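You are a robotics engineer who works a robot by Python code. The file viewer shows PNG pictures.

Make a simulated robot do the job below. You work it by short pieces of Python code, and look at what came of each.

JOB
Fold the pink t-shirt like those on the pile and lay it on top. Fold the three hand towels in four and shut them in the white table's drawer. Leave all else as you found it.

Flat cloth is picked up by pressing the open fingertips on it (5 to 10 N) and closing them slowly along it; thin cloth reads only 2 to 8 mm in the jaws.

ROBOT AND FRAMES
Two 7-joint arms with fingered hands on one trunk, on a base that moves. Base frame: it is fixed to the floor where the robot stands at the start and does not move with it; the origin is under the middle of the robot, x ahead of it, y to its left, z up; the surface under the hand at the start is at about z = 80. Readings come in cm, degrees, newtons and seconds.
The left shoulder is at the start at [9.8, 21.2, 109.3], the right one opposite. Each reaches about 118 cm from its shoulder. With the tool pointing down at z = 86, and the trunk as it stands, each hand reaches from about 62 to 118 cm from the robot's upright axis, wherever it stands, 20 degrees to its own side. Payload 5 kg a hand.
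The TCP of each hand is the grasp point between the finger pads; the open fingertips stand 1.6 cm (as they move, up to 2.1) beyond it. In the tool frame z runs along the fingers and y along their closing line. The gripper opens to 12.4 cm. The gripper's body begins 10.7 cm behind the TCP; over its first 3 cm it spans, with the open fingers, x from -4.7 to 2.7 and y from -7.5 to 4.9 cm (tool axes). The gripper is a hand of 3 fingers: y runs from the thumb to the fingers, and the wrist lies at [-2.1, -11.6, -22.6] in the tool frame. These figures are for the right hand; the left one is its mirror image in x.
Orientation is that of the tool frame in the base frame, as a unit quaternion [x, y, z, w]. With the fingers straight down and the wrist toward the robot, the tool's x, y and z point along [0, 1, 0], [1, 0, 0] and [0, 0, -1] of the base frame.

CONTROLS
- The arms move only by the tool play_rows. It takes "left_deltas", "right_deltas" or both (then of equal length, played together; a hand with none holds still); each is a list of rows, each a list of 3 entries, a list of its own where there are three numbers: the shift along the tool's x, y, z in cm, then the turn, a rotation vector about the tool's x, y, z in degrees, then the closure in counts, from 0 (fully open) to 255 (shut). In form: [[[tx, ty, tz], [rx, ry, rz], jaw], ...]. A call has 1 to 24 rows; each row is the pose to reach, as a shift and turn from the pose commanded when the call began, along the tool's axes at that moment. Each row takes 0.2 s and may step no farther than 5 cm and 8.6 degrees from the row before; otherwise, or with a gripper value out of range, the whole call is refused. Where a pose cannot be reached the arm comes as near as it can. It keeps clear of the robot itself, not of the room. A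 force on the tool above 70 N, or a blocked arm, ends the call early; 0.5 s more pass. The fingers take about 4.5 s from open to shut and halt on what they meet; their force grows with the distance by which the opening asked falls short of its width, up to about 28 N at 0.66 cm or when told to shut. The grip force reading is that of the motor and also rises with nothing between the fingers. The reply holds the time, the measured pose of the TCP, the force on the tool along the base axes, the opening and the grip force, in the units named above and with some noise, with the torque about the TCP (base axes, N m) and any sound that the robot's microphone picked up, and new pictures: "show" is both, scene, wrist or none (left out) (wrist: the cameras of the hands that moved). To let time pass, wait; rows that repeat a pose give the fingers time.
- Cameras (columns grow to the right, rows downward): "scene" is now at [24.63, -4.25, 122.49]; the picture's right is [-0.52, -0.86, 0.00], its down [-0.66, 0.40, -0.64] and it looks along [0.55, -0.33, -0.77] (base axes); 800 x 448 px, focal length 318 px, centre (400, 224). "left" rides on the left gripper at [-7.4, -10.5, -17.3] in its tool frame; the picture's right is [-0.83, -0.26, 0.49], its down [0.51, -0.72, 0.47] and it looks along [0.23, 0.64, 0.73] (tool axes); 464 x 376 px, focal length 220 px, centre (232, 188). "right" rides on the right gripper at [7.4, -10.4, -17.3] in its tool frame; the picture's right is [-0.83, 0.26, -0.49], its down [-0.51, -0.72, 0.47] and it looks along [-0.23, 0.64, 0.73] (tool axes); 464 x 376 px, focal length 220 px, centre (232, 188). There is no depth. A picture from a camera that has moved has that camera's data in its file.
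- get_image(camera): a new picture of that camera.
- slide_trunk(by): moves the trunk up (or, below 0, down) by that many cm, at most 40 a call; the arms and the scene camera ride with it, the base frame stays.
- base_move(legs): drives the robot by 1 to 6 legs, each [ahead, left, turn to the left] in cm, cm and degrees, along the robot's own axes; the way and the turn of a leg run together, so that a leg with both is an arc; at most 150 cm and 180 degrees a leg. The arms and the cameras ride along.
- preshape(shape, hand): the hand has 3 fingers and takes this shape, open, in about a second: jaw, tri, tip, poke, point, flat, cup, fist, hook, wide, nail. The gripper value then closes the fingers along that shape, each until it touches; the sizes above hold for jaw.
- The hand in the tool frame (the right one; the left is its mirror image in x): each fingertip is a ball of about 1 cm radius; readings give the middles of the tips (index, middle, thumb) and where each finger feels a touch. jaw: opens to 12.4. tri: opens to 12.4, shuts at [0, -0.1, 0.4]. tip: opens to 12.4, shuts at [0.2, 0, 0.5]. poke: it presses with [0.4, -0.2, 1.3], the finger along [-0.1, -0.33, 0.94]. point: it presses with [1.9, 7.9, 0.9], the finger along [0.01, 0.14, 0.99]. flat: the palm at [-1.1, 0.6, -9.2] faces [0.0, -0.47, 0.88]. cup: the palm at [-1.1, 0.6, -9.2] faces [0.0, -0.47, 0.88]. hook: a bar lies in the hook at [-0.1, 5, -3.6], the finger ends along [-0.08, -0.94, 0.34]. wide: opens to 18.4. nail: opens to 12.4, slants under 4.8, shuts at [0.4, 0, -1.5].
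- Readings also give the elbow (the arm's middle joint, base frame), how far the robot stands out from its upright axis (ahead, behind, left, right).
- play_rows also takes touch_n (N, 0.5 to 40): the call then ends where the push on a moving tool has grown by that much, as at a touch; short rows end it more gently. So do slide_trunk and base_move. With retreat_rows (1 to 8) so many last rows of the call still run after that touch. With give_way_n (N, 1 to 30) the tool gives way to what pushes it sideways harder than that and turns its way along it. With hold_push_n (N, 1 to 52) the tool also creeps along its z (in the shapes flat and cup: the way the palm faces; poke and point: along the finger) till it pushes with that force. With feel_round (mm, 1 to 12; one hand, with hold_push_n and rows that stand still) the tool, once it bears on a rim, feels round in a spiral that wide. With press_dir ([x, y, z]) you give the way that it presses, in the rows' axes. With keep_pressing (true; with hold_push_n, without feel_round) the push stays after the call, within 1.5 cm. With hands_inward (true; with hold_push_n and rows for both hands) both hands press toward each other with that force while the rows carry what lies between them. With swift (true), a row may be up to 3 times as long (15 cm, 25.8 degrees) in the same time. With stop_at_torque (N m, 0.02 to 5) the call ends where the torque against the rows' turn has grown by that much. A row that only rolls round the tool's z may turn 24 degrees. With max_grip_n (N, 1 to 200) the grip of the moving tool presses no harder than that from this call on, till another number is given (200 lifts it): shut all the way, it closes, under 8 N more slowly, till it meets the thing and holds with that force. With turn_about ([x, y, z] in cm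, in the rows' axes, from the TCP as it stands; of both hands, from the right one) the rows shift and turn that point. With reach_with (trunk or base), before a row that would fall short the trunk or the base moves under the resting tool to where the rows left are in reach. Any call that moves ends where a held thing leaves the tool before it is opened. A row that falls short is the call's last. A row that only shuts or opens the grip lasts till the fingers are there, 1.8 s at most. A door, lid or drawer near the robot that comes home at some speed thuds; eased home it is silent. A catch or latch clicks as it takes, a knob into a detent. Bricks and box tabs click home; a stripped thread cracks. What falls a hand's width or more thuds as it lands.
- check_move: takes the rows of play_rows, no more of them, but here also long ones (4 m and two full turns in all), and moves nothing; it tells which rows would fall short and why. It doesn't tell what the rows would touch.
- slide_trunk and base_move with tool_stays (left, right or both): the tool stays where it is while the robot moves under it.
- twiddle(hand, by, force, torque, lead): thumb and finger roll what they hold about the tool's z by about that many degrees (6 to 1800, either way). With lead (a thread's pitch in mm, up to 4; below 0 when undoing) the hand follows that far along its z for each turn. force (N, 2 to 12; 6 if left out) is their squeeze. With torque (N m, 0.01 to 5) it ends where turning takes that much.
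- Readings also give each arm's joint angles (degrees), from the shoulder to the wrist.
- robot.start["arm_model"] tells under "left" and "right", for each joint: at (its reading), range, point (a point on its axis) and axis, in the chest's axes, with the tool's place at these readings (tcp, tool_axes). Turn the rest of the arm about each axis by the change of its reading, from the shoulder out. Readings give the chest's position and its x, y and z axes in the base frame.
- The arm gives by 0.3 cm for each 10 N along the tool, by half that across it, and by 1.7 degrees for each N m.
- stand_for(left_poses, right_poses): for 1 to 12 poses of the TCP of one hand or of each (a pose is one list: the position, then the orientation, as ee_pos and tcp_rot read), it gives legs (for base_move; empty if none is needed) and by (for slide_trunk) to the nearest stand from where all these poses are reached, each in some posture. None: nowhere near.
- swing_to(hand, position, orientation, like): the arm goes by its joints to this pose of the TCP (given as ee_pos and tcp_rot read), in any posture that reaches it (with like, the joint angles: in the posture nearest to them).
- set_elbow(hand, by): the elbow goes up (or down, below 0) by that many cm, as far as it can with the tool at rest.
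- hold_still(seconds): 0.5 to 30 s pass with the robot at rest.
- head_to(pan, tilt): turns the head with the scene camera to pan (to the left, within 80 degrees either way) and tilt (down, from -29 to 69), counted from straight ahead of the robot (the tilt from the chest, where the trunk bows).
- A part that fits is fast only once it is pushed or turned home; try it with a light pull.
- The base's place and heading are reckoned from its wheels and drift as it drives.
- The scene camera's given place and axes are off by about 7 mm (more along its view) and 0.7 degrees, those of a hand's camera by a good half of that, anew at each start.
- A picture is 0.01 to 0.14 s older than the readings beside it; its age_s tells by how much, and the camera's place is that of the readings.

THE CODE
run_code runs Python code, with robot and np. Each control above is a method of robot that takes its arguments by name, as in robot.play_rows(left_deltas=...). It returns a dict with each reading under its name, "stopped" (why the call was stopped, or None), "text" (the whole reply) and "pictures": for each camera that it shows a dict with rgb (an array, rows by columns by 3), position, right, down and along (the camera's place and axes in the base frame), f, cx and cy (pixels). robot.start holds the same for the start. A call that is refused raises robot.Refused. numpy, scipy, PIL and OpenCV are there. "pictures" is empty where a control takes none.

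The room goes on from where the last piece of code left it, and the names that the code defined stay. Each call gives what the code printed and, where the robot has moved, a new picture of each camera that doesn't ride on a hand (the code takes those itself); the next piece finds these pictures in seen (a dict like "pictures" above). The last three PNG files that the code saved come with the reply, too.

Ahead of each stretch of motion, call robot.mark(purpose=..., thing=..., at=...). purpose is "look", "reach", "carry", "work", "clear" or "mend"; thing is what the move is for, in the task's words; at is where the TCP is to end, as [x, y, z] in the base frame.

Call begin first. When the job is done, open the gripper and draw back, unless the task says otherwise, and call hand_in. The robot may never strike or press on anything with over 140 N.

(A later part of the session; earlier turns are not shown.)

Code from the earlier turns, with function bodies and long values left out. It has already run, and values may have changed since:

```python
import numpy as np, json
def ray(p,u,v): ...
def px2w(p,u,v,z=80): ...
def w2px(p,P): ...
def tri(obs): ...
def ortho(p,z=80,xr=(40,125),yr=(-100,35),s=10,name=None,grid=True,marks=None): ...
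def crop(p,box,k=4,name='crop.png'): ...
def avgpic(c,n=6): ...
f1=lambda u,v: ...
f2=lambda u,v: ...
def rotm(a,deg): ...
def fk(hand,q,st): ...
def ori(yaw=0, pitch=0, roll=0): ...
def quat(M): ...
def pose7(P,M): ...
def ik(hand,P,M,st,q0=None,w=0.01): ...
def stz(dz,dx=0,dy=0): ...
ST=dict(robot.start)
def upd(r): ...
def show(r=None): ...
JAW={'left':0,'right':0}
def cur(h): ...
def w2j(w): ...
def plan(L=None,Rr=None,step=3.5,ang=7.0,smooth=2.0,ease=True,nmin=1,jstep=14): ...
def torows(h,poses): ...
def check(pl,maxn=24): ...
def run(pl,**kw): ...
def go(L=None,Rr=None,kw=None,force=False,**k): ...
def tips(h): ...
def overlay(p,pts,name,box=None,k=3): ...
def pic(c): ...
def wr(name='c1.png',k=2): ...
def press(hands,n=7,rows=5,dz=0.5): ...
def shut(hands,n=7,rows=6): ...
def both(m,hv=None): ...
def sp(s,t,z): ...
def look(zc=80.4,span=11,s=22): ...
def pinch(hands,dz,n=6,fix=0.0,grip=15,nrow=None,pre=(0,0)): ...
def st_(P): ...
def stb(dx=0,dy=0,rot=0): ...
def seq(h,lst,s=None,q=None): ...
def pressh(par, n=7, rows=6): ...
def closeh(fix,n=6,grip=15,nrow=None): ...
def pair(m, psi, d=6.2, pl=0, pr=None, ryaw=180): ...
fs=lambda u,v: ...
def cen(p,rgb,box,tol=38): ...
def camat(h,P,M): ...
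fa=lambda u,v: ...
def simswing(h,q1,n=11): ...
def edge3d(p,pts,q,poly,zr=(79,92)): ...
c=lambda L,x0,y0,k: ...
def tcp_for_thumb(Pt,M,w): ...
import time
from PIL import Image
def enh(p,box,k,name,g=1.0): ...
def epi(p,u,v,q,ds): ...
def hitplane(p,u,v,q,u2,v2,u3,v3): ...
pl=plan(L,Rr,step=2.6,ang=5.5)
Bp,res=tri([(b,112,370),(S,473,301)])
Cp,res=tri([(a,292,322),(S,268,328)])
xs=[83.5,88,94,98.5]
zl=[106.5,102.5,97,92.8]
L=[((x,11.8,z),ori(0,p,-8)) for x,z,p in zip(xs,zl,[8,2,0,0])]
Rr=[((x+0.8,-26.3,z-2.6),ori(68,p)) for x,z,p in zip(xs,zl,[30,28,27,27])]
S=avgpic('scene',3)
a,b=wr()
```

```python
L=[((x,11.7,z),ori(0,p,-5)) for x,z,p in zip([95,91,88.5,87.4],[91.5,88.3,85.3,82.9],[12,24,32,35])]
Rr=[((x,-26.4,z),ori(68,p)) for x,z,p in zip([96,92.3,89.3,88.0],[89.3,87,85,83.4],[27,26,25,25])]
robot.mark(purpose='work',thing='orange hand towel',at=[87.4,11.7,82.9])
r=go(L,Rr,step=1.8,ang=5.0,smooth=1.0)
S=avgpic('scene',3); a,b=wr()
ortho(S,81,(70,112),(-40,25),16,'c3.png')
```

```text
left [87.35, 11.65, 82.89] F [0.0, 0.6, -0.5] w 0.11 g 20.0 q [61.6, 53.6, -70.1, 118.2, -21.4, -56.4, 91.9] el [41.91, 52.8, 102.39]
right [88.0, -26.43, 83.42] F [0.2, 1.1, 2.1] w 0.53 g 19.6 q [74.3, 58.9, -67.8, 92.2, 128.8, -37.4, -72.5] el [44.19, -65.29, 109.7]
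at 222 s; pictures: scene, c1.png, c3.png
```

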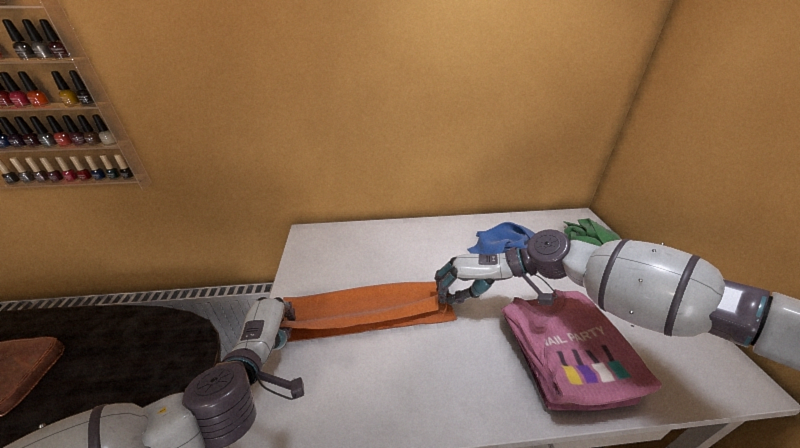

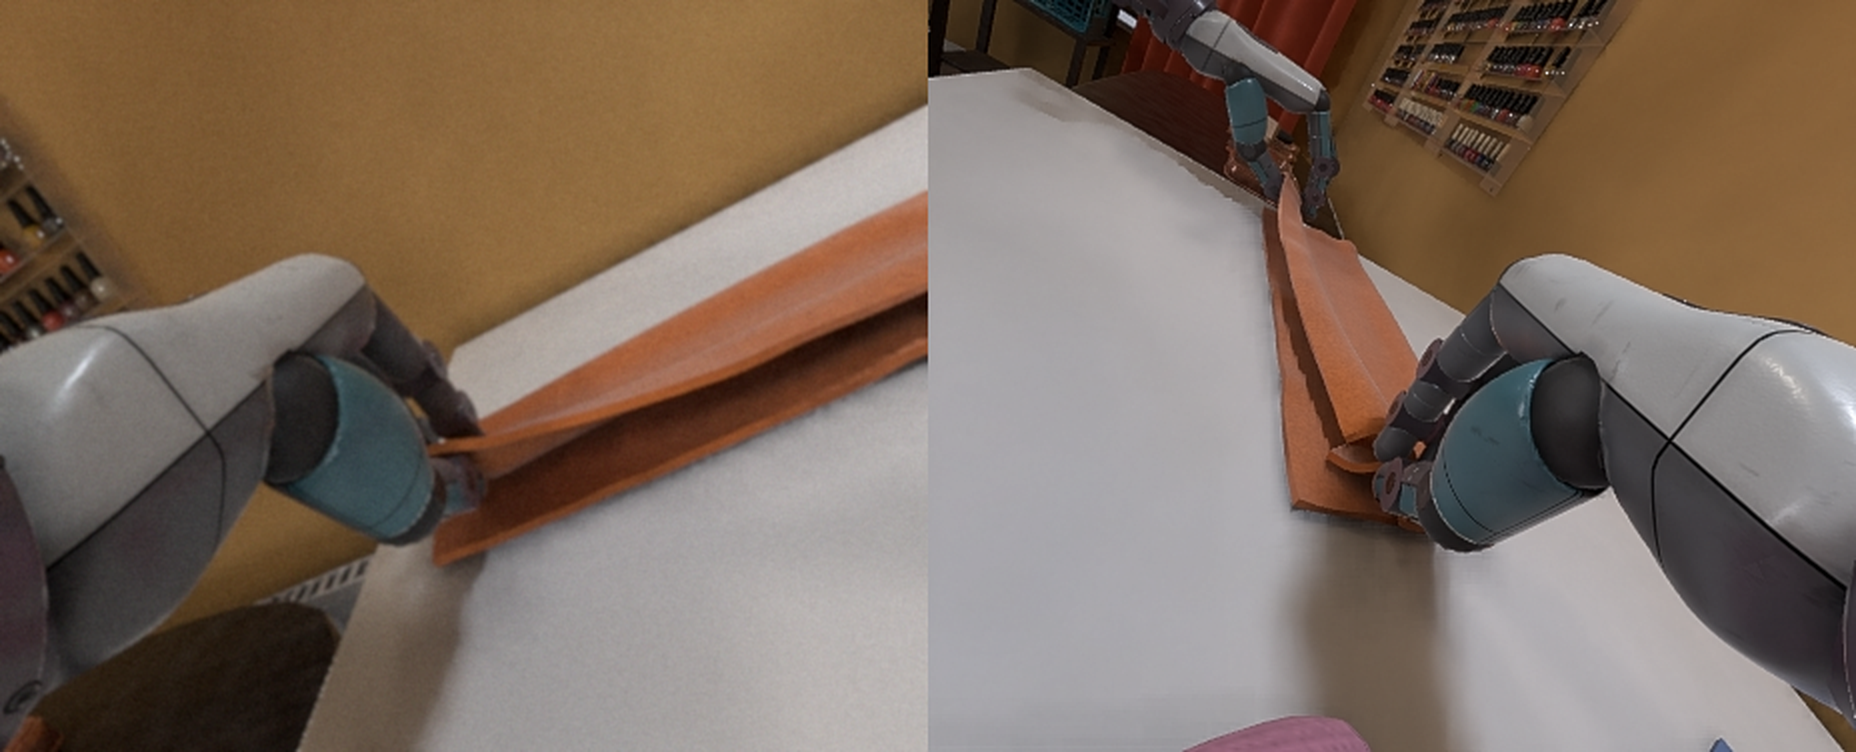

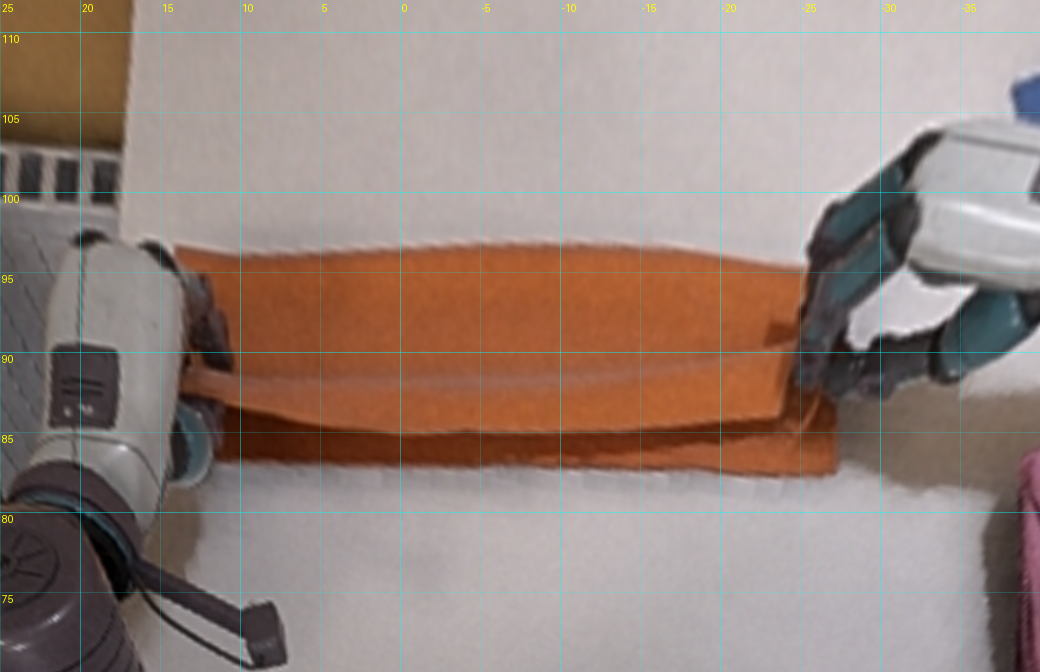

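```python
def release(hs,w=2.6,nrow=3):
    d={}
    for h in hs:
        j=w2j(w); d[h+'_deltas']=[[[0,round((w-0.5)/2*k/nrow*0.8,3),0],[0,0,0],int(round(255+(j-255)*k/nrow))] for k in range(1,nrow+1)]
        d[h+'_deltas']+=[d[h+'_deltas'][-1]]
    r=upd(robot.play_rows(**d))
    for h in hs: JAW[h]=w2j(w)
    show(r); return r
robot.mark(purpose='clear',thing='orange hand towel',at=[80,16,92])
release(['left','right'])
Pl,Ml=cur('left'); Pr,Mr=cur('right')
L=[(Pl+[-3,2.0,0.6],Ml),(Pl+[-6.5,4,2.2],Ml),(Pl+[-7,4.5,9],ori(-12,22,-3))]
Rr=[(Pr+[-0.8,-2.5,1.0],Mr),(Pr+[-1.5,-4.5,4],Mr),(Pr+[-6,-5,13],ori(55,22))]
r=go(L,Rr,step=2.2,smooth=1.0)
S=avgpic('scene',3); a,b=wr()
ortho(S,81,(70,112),(-40,25),16,'c3.png')
```

```text
left [88.09, 11.65, 83.35] F [-0.1, 0.9, -0.4] w 2.42 g 0.1 q [62.3, 53.4, -69.7, 117.7, -20.3, -56.1, 91.2] el [42.3, 52.6, 102.51]
right [88.23, -25.77, 83.71] F [-0.1, 0.4, 1.0] w 2.46 g 0.0 q [74.9, 58.4, -68.1, 92.4, 127.9, -37.2, -71.2] el [44.6, -65.12, 109.7]
left [81.04, 16.12, 92.36] F [-0.2, 0.6, -0.2] w 2.44 g 0.1 q [73.8, 69.2, -70.5, 130.8, 13.4, -49.6, 71.9] el [38.32, 59.69, 114.29]
right [82.27, -30.77, 96.69] F [0.0, 0.3, 0.9] w 2.49 g 0.0 q [84.0, 75.4, -71.6, 113.3, 111.3, -28.3, -38.7] el [36.19, -71.59, 119.72]
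at 226 s; pictures: scene, c1.png, c3.png
```

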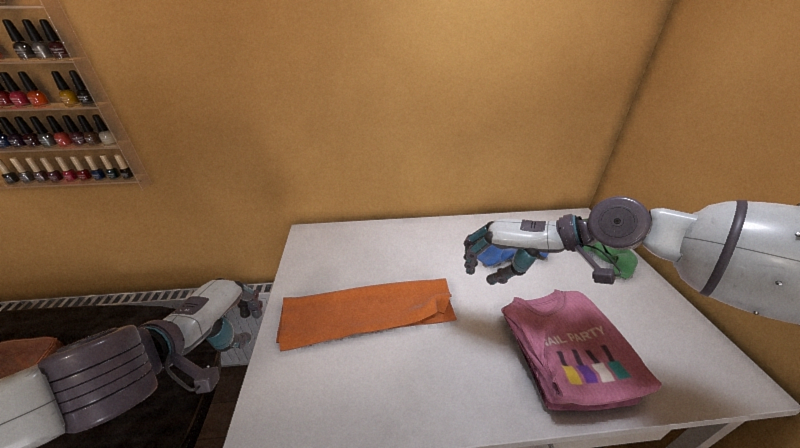

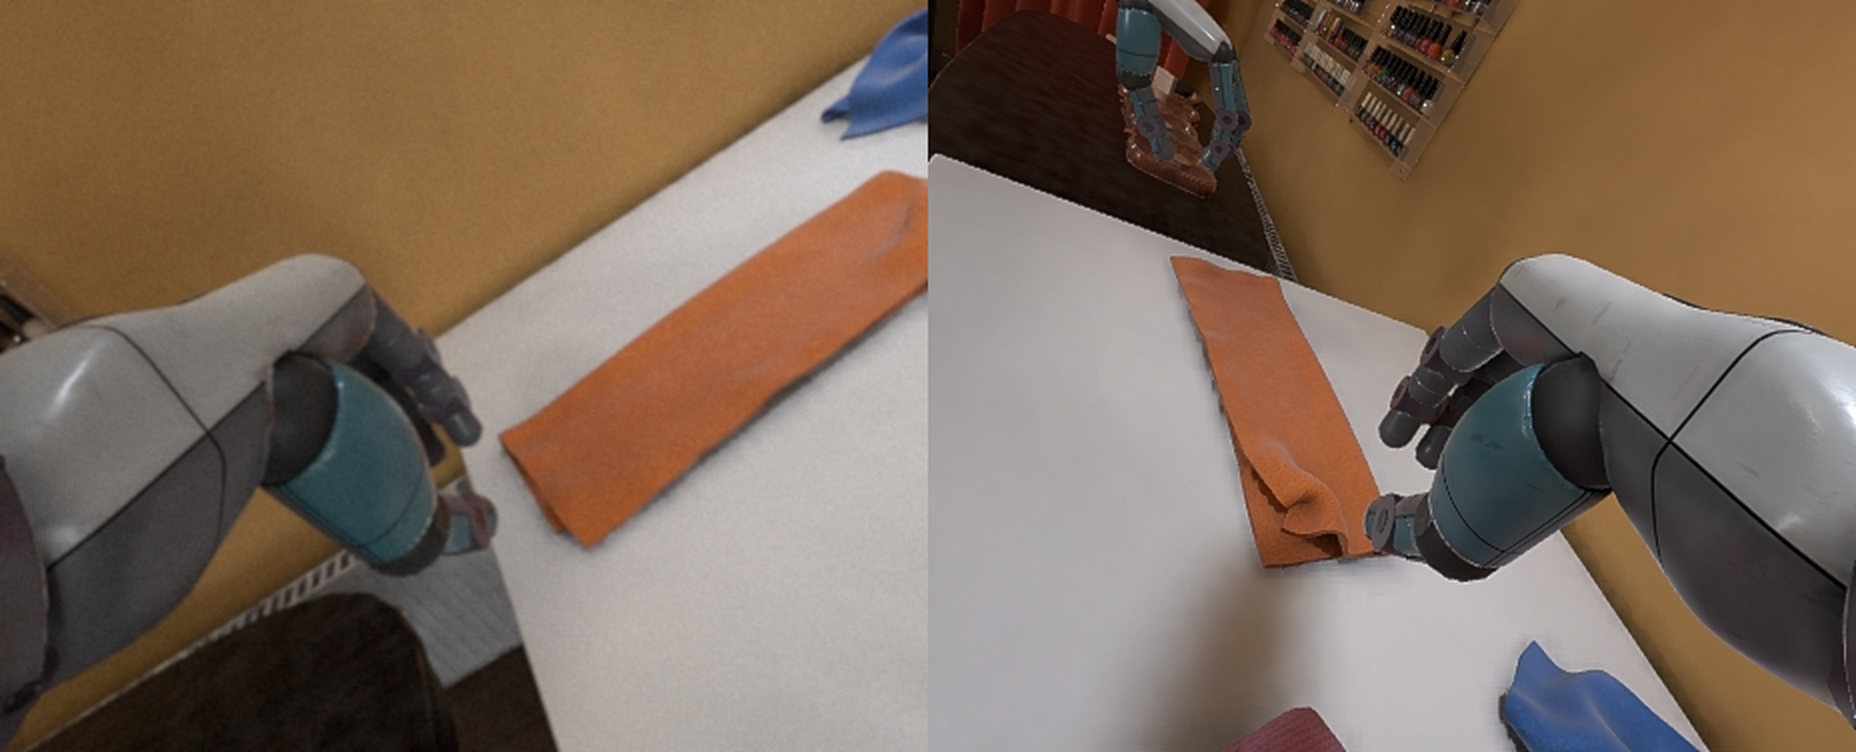

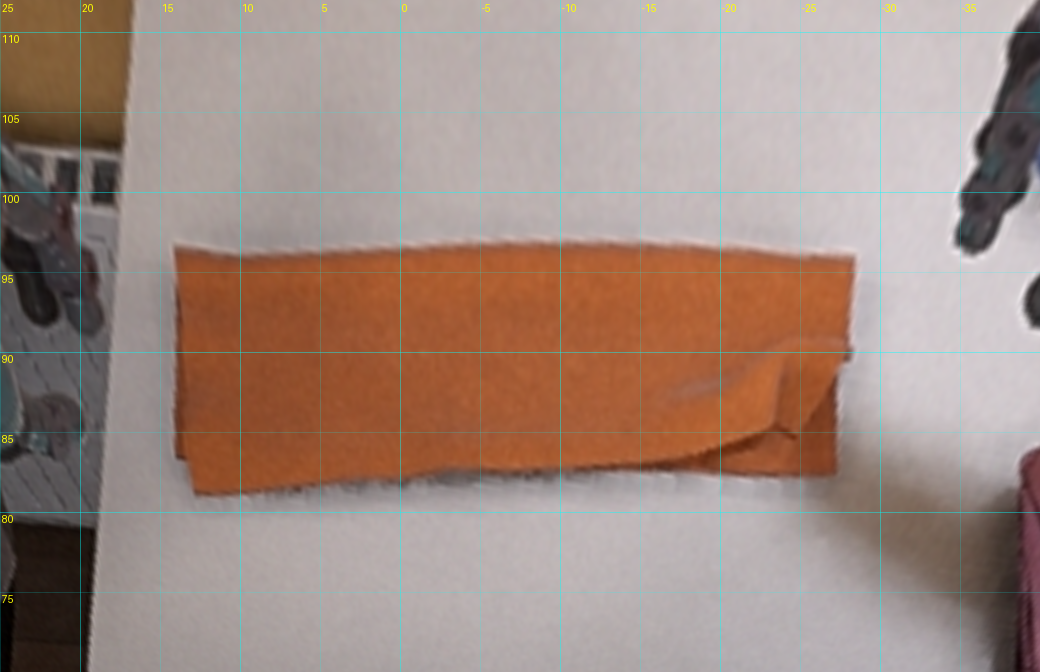

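```python
S=avgpic('scene',8); b=avgpic('right',6)
enh(S,(395,265,475,335),12,'c3.png',1.1)
enh(b,(130,190,250,300),8,'c1.png',1.2)
```

```text
at 226 s; pictures: c3.png, c1.png
```

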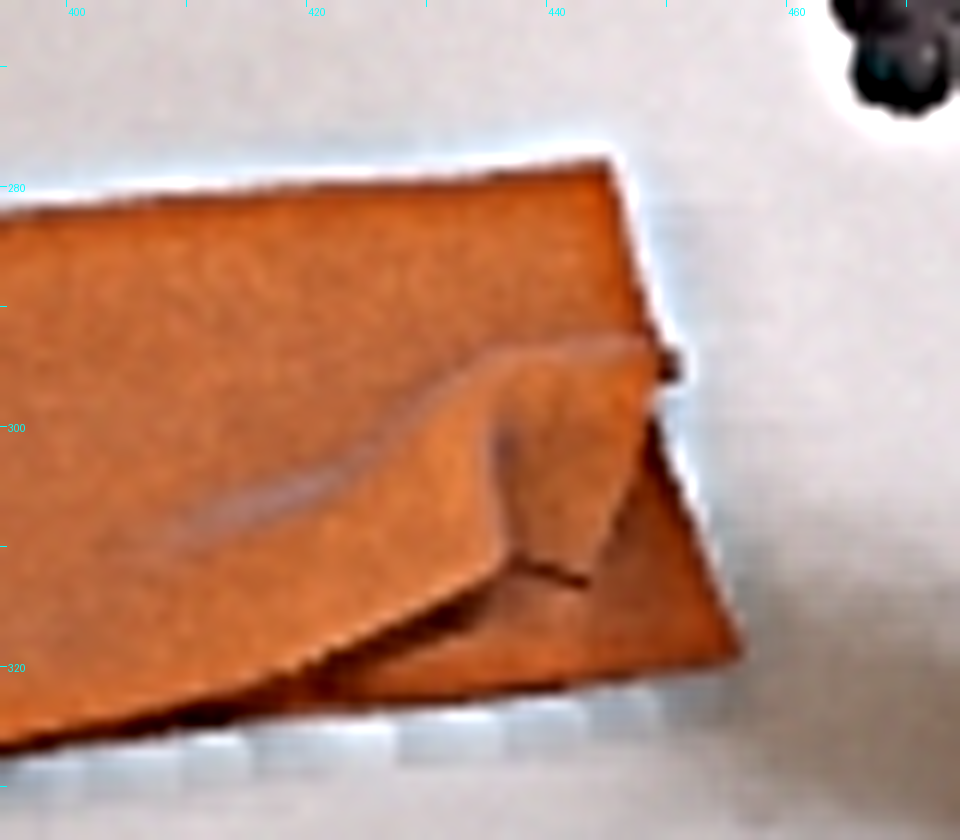

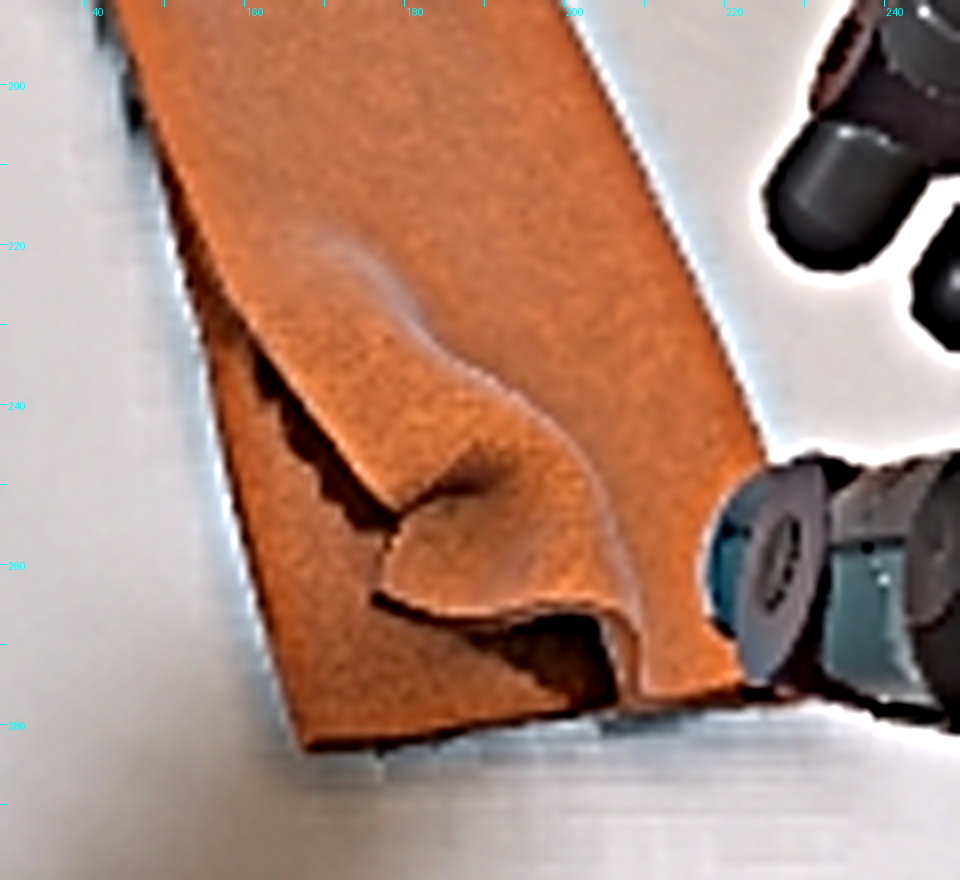

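```python
print({k:v for k,v in ST.items() if 'stand' in k or 'out' in k or 'chest' in k})
H=np.array([55,-32.1,72.8]); pd=np.array([-0.9976,0.07,0])
for yaw,p in [(-4,60),(8,55),(15,55),(8,45)]:
    M=ori(yaw,p)
    W=[((66,-28,96),ori(10,15)),((48,-31,88),ori(yaw,35)),(H-7*M[:,2],M),(H,M),(H+pd*14,M),(H+pd*24,ori(yaw,p-15))]
    print(yaw,p,check(plan(None,W))[1][:600])
```

```text
{'stands out': [72.0, 26.0, 73.0, 75.0], 'chest position': [20.51, -4.96, 127.46], 'chest axes': [[0.9077, 0.0007, -0.4196], [-0.0007, 1.0, 0.0001], [0.4196, 0.0002, 0.9077]], "left joints allow a turn about the tool's z of": [40.0, -110.0], "right joints allow a turn about the tool's z of": [10.0, -160.0]}
-4 60 right hand would fall short: row 6, 7, 8, 9, 10, 11, 12, 13, 14, 15, 16, 17, 18, 19, 20, 21, 22, 23, 24 (row 6: joint 4 at its end (1 is at the shoulder); short by 0.9 cm and 2.0 degrees; another posture of the arm reaches the last pose; with reach_with the robot looks for a place from which the rows are in reach)
right fingertips at the last pose, as now bent (base frame): [[33.1, -29.9, 73.9], [33.0, -32.3, 74.0], [29.7, -30.5, 70.7]]
8 55 right hand would fall short: row 6, 7, 8, 9, 10, 11, 12, 13, 14, 15, 16, 17, 18, 19, 20, 21, 22, 23, 24 (row 6: joint 4 at its end (1 is at the shoulder); short by 0.8 cm and 2.0 degrees; another posture of the arm reaches the last pose; with reach_with the robot looks for a place from which the rows are in reach)
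right fingertips at the last pose, as now bent (base frame): [[33.0, -29.5, 73.8], [33.4, -31.9, 73.8], [29.5, -30.8, 70.9]]
15 55 right hand would fall short: row 6, 7, 8, 9, 10, 11, 12, 13, 14, 15, 16, 17, 18, 19, 20, 21, 22, 23, 24 (row 6: joint 4 at its end (1 is at the shoulder); short by 0.8 cm and 2.0 degrees; another posture of the arm reaches the last pose; with reach_with the robot looks for a place from which the rows are in reach)
right fingertips at the last pose, as now bent (base frame): [[32.8, -29.3, 73.8], [33.5, -31.6, 73.8], [29.6, -31.0, 70.9]]
8 45 right hand would fall short: row 6, 7, 8, 9, 10, 11, 12, 13, 14, 15, 16, 17, 18, 19, 20, 21, 22, 23, 24 (row 6: joint 4 at its end (1 is at the shoulder); short by 0.7 cm and 2.0 degrees; another posture of the arm reaches the last pose; with reach_with the robot looks for a place from which the rows are in reach)
right fingertips at the last pose, as now bent (base frame): [[33.1, -29.5, 73.4], [33.5, -31.9, 73.4], [29.2, -30.9, 71.2]]
at 226 s; pictures: scene
```

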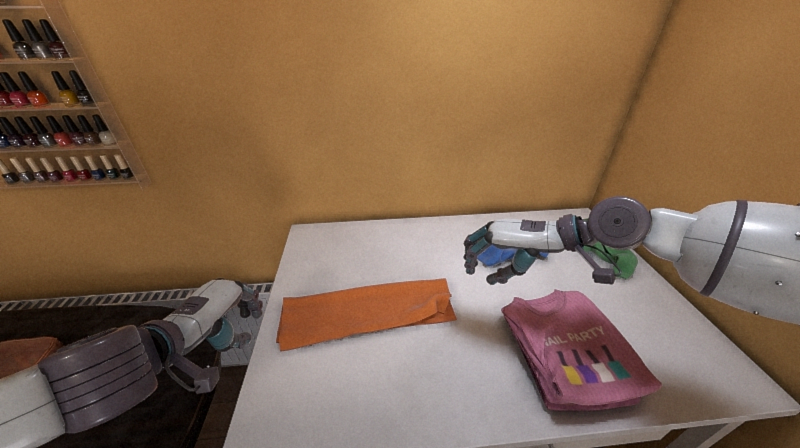

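```python
for yaw,p in [(-4,60),(12,55),(20,55)]:
    M=ori(yaw,p)
    W=[((76,-26,88),ori(10,10)),((64,-28,88),ori(yaw,35)),((52,-30,85),ori(yaw,50)),(H-7*M[:,2],M),(H,M),(H+pd*12,M),(H+pd*24,M)]
    print(yaw,p,check(plan(None,W))[1][:400])
    seq('right',W)
```

```text
-4 60 right hand would fall short: row 9, 10, 11, 12, 13, 14, 15 (row 9: joint 4 at its end (1 is at the shoulder); short by 1.3 cm and 3.0 degrees; another posture of the arm reaches the last pose; with reach_with the robot looks for a place from which the rows are in reach)
right fingertips at the last pose, as now bent (base frame): [[32.7, -29.9, 74.4], [32.6, -32.3, 74.5], [30.3, -30.5, 70.4]]
  right [ 76 -26  88] [ 56.  63. -52. 133.  24. -65.  58.] err 0.1 el [ 37. -68. 107.]
  right [ 64 -28  88] [ 30.  67. -58. 142. -43. -72.  95.] err 3.6 el [ 26. -69. 105.]
  right [ 52 -30  85] [ 14.  71. -70. 142. -80. -84. 109.] err 0.3 el [ 20. -70. 108.]
  right [ 49. -32.  76.] [ 12.  64. -73. 124. -96. -90. 121.] err 0.0 el [ 18. -68. 103.]
  right [ 55. -32.  73.] [ 17.  61. -71. 118. -91. -85. 124.] err 0.0 el [ 20. -66. 101.]
  right [ 43. -31.  73.] [   8.   61.  -76.  119. -101.  -94.  123.] err 0.0 el [ 16. -66. 101.]
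  right [ 31. -30.  73.] [  -0.   59.  -81.  115. -111. -103.  123.] err 0.0 el [ 11. -65. 101.]
12 55 right hand would fall short: row 10, 11, 12, 13 (row 10: joint 4 at its end (1 is at the shoulder); short by 2.8 cm and 6.0 degrees; another posture of the arm reaches the last pose; with reach_with the robot looks for a place from which the rows are in reach)
right fingertips at the last pose, as now bent (base frame): [[32.6, -29.5, 74.2], [33.1, -31.8, 74.3], [30.1, -30.8, 70.5]]
  right [ 76 -26  88] [ 56.  63. -52. 133.  24. -65.  58.] err 0.1 el [ 37. -68. 107.]
  right [ 64 -28  88] [ 33.  80. -60. 142. -44. -51. 103.] err 2.0 el [ 26. -73. 115.]
  right [ 52 -30  85] [ 17.  82. -72. 140. -86. -71. 121.] err 0.0 el [ 22. -73. 116.]
  right [ 49. -33.  77.] [ 15.  76. -75. 125. -98. -76. 132.] err 0.0 el [ 21. -72. 112.]
  right [ 55. -32.  73.] [ 20.  70. -73. 119. -95. -71. 133.] err 0.0 el [ 22. -70. 107.]
  right [ 43. -31.  73.] [  11.   70.  -78.  120. -104.  -81.  131.] err 0.0 el [ 18. -70. 108.]
  right [ 31. -30.  73.] [   3.   68.  -84.  118. -113.  -91.  129.] err 0.0 el [ 15. -69. 107.]
20 55 every row is in reach
right fingertips at the last pose, as now bent (base frame): [[32.4, -29.3, 74.2], [33.3, -31.5, 74.3], [30.1, -31.0, 70.5]]
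  right [ 76 -26  88] [ 56.  63. -52. 133.  24. -65.  58.] err 0.1 el [ 37. -68. 107.]
  right [ 64 -28  88] [ 36.  84. -61. 142. -45. -43. 105.] err 0.6 el [ 26. -73. 119.]
  right [ 52 -30  85] [ 21.  85. -75. 139. -91. -64. 129.] err 0.0 el [ 23. -74. 119.]
  right [ 50. -34.  77.] [  19.   79.  -77.  123. -104.  -72.  140.] err 0.0 el [ 22. -73. 114.]
  right [ 55. -32.  73.] [  23.   73.  -75.  118. -101.  -66.  140.] err 0.0 el [ 23. -71. 109.]
  right [ 43. -31.  73.] [  14.   73.  -81.  119. -109.  -77.  137.] err 0.0 el [ 20. -71. 110.]
  right [ 31. -30.  73.] [   6.   71.  -86.  117. -117.  -86.  133.] err 0.0 el [ 16. -70. 109.]
at 226 s; pictures: scene
```

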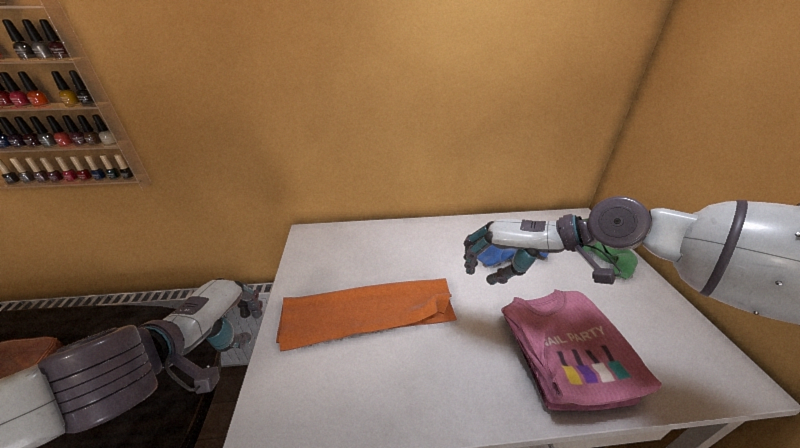

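```python
robot.mark(purpose='mend',thing='orange hand towel',at=[82.5,-26.4,82.9])
Mq=ori(18,0); j=w2j(1.3)
r=go(None,[((91,-25,90),ori(30,8),j),((93.6,-23.2,85.2),Mq,j),((93.4,-23.2,82.9),Mq,j)],smooth=0.8,step=3.0)
r=go(None,[((82.3,-26.5,82.85),Mq),((80,-26.8,85),Mq),((76,-26,89),ori(18,12))],smooth=0.5,step=1.6)
S=avgpic('scene',4); b=avgpic('right',3)
enh(S,(385,255,485,345),10,'c3.png',1.1)
Image.fromarray(b['rgb']).resize((928,752)).save('c1.png')
```

```text
left [81.01, 16.15, 92.45] F [-0.2, 0.5, -0.4] w 2.44 g 0.2 q [73.9, 69.2, -70.5, 130.8, 13.5, -49.6, 71.9] el [38.32, 59.69, 114.29]
right [93.31, -23.17, 83.06] F [0.1, 0.1, 2.5] w 1.12 g 0.0 q [88.7, 50.0, -80.6, 100.7, 47.7, -52.4, 42.2] el [52.71, -60.49, 112.41]
left [81.1, 16.17, 92.37] F [-0.2, 0.6, -0.3] w 2.44 g 0.1 q [73.8, 69.1, -70.5, 130.7, 13.3, -49.5, 72.0] el [38.32, 59.71, 114.38]
right [76.08, -26.0, 88.87] F [-0.1, 0.3, 0.5] w 1.17 g 0.0 q [78.8, 70.3, -77.4, 132.6, 24.6, -52.0, 62.2] el [38.5, -70.0, 115.9]
at 231 s; pictures: scene, c3.png, c1.png
```

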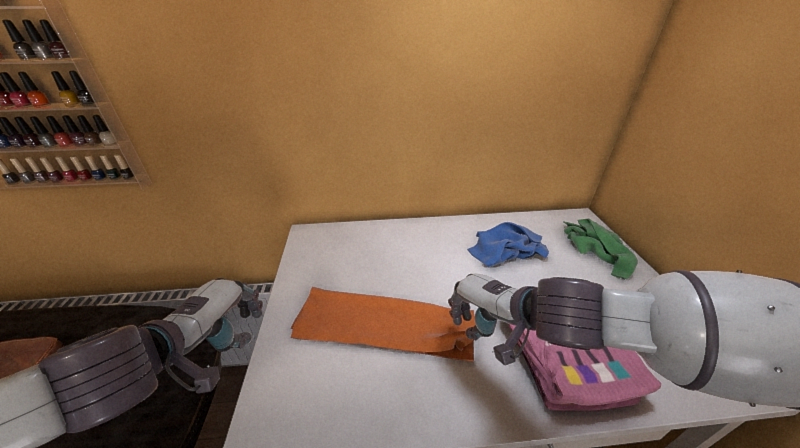

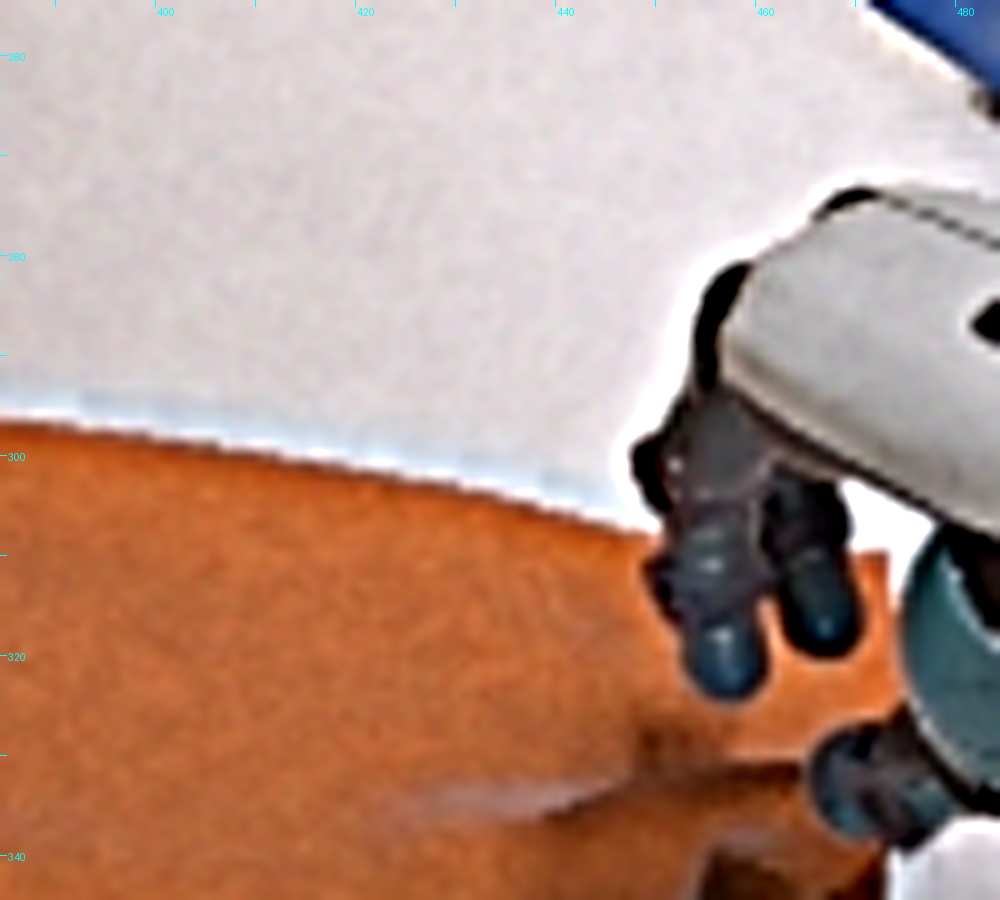

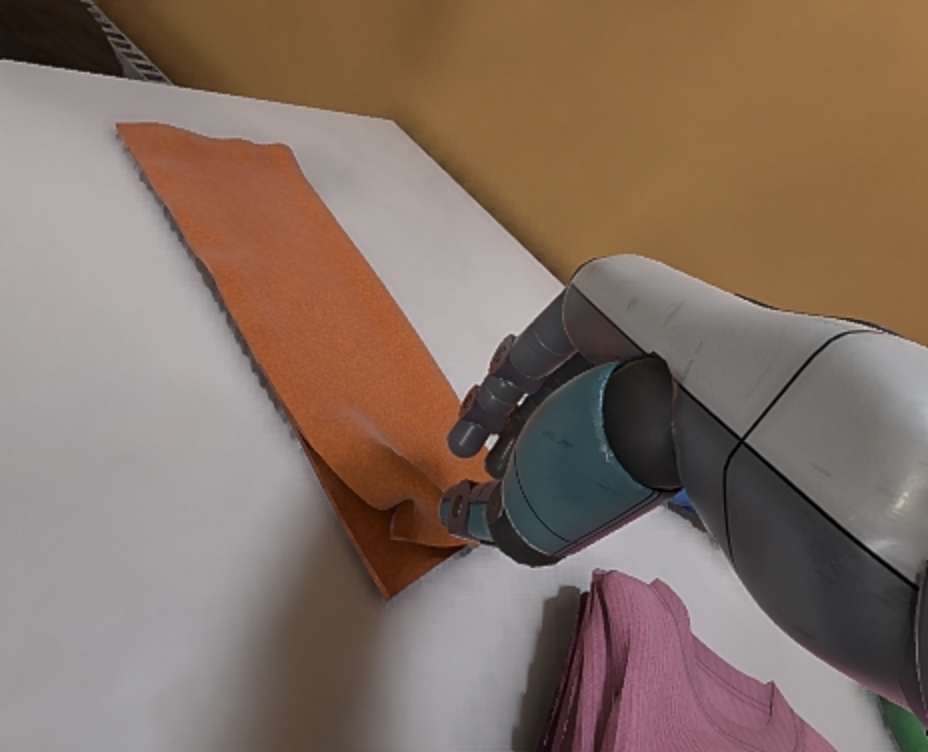

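```python
robot.mark(purpose='look',thing="white table's drawer",at=[76,-26,89])
r=upd(robot.head_to(pan=-25,tilt=62))
S0=avgpic('scene',4)
Mh=ori(8,60)
robot.mark(purpose='reach',thing="white table's drawer",at=list(H))
W=[((64,-28,88),ori(21,35),w2j(2.5)),((52,-30.5,85),ori(20,50),w2j(3.4)),(H-7*Mh[:,2]-0.3*Mh[:,1],Mh,w2j(3.4))]
r=go(None,W)
S=avgpic('scene',4); b=avgpic('right',4)
Image.fromarray(b['rgb']).resize((1392,1128),Image.LANCZOS).save('c1.png')
Image.fromarray(S0['rgb']).resize((1600,896),Image.LANCZOS).save('c2.png')
Image.fromarray(S['rgb']).resize((1600,896),Image.LANCZOS).save('c3.png')
```

```text
left [81.09, 16.16, 92.41] F [-0.3, 0.8, -0.3] w 2.44 g 0.0 q [73.8, 69.2, -70.5, 130.7, 13.4, -49.6, 72.0] el [38.29, 59.7, 114.3]
right [48.92, -33.08, 75.98] F [0.1, -0.2, 0.4] w 3.23 g 0.0 q [31.0, 71.6, -94.8, 121.8, -98.5, -88.5, 130.8] el [24.09, -70.39, 108.21]
at 235 s; pictures: scene, c1.png, c2.png, c3.png
```

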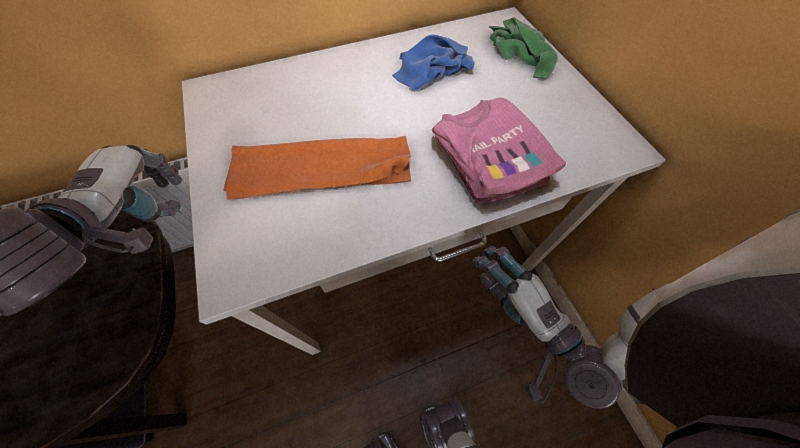

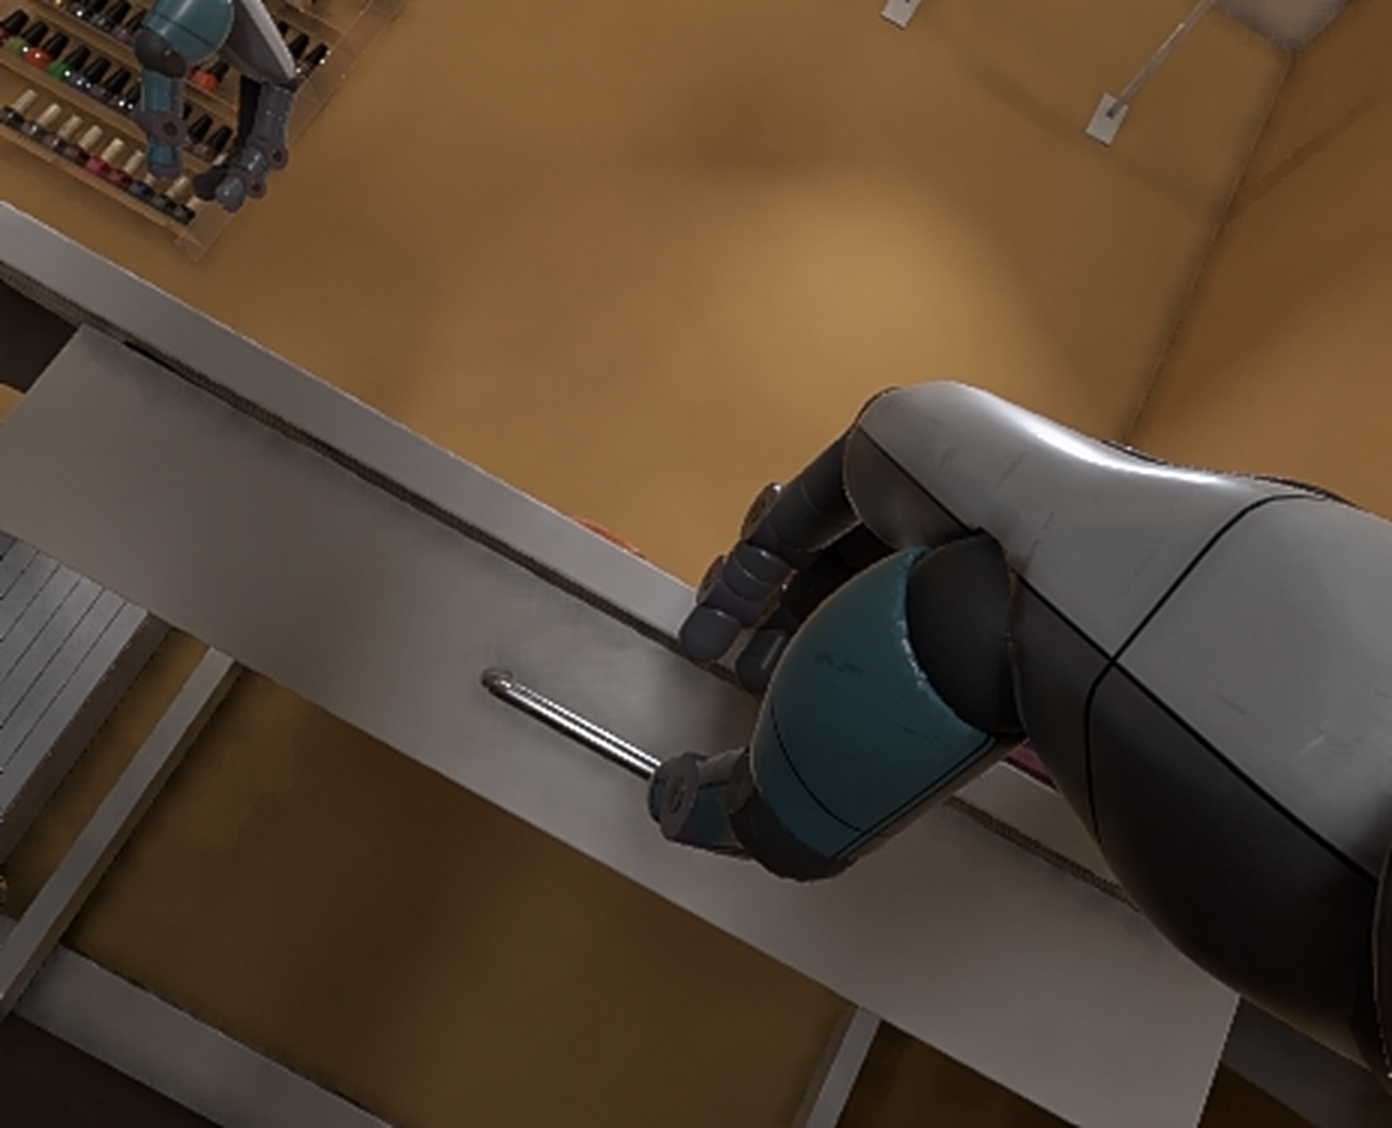

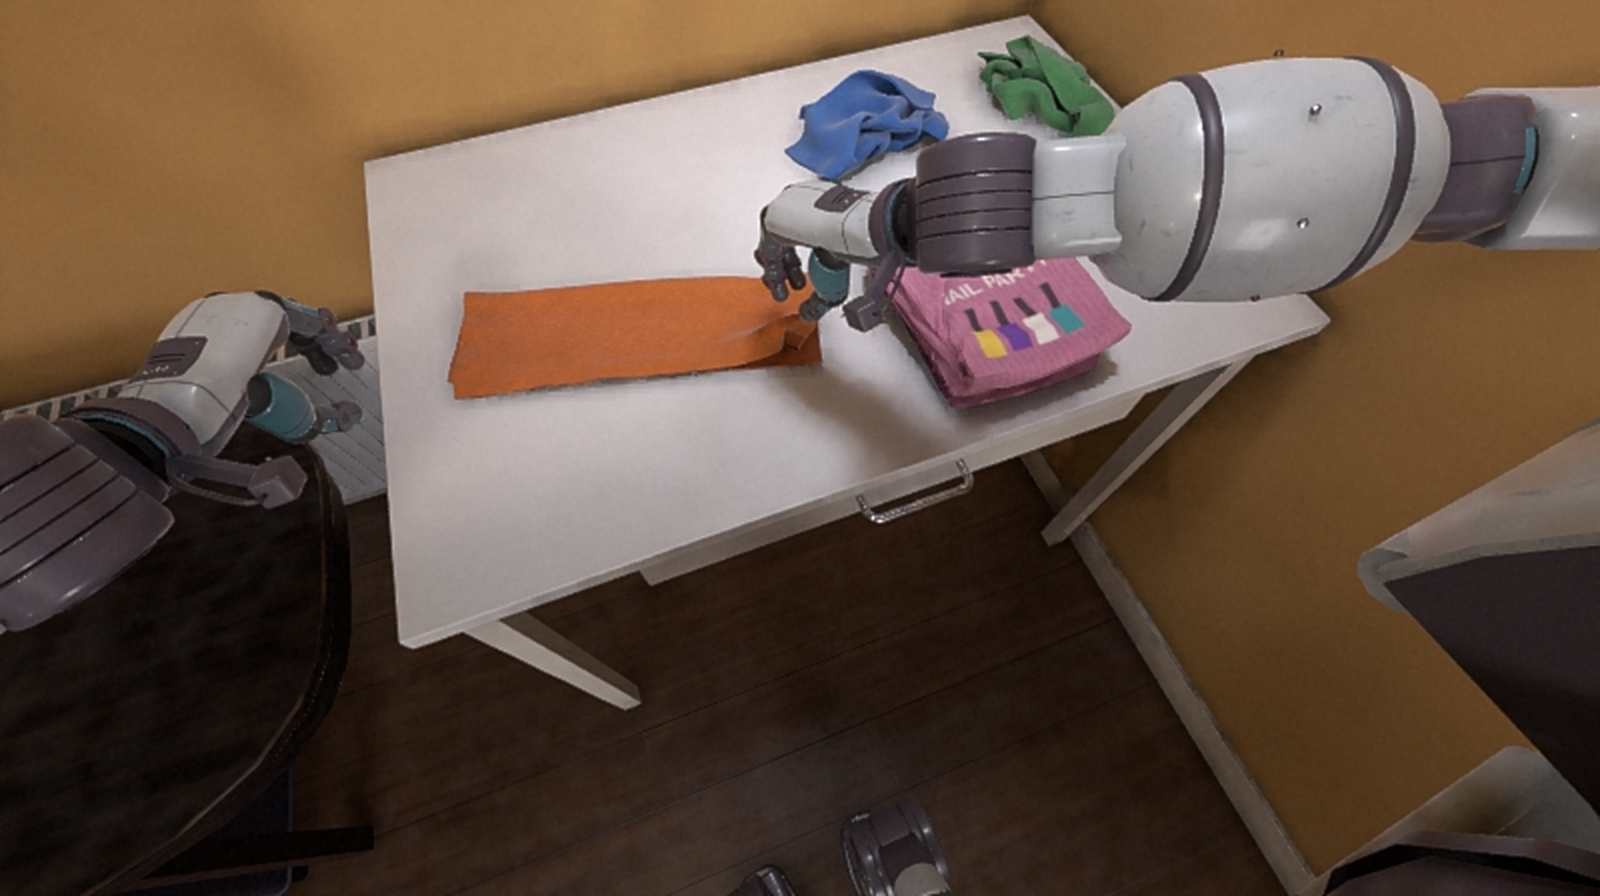

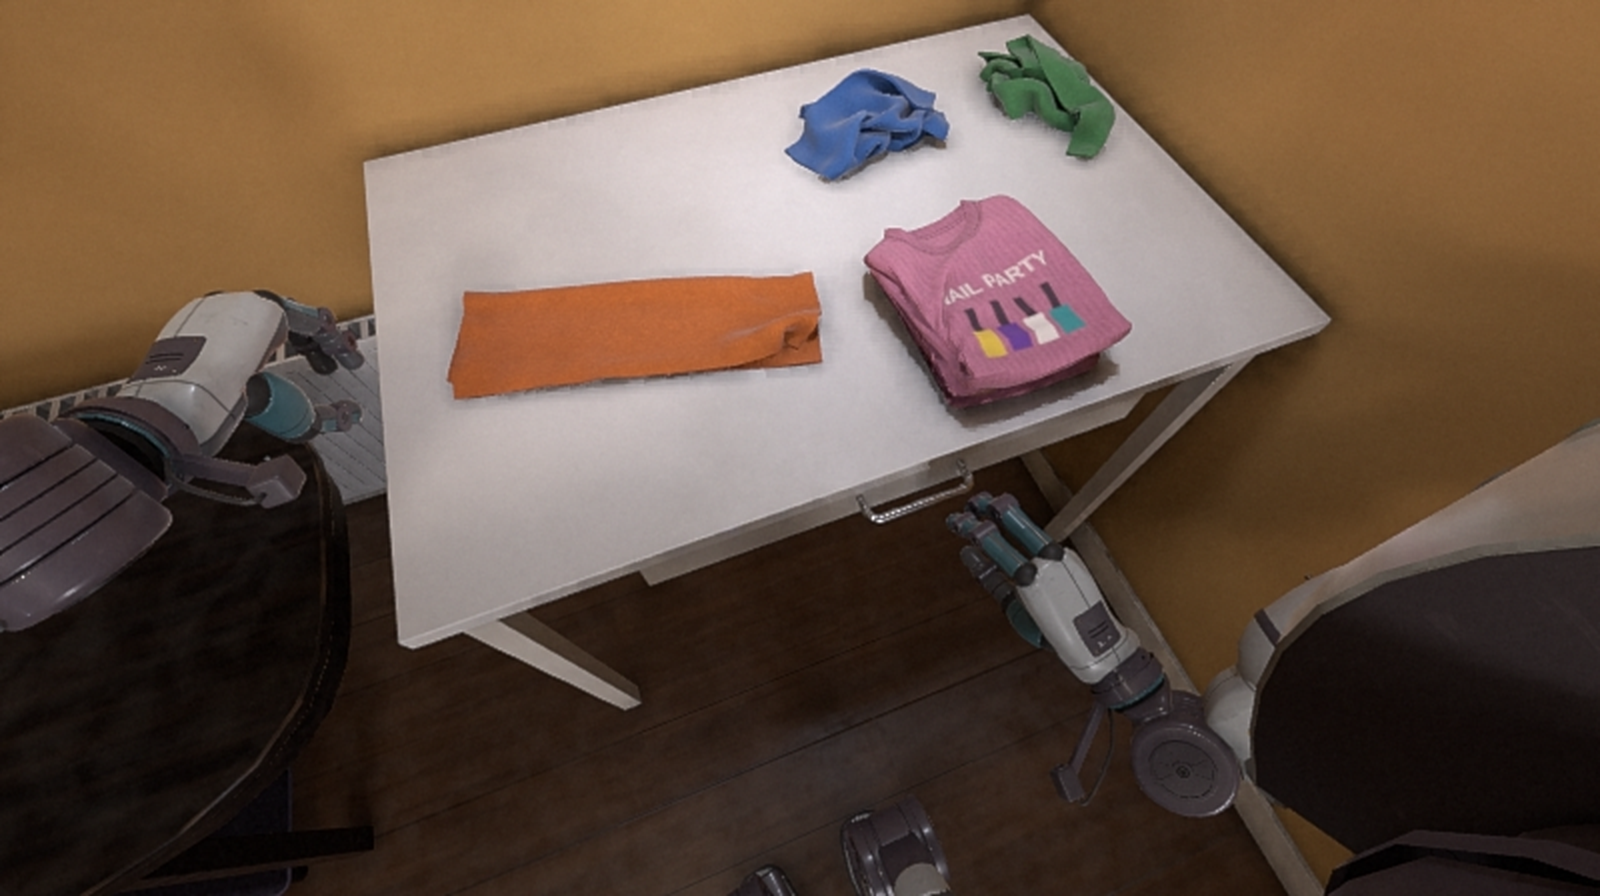

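```python
A1=hitplane(b,167.5,228,S,438.5,258.7,483,243.8); A2=hitplane(b,218,256.3,S,438.5,258.7,483,243.8)
print(A1.round(1),A2.round(1))
overlay(S,list(tips('right'))+[H],'c3.png',(420,220,540,320),8)
ft=np.array(ST['right_fingertips']); print(ft)
```

```text
[ 55.4 -26.8  72.9] [ 54.8 -33.7  72.8]
[[ 0.93  2.57  0.44]
 [-1.61  2.66  0.49]
 [-0.04 -2.87  0.42]]
at 235 s; pictures: c3.png
```

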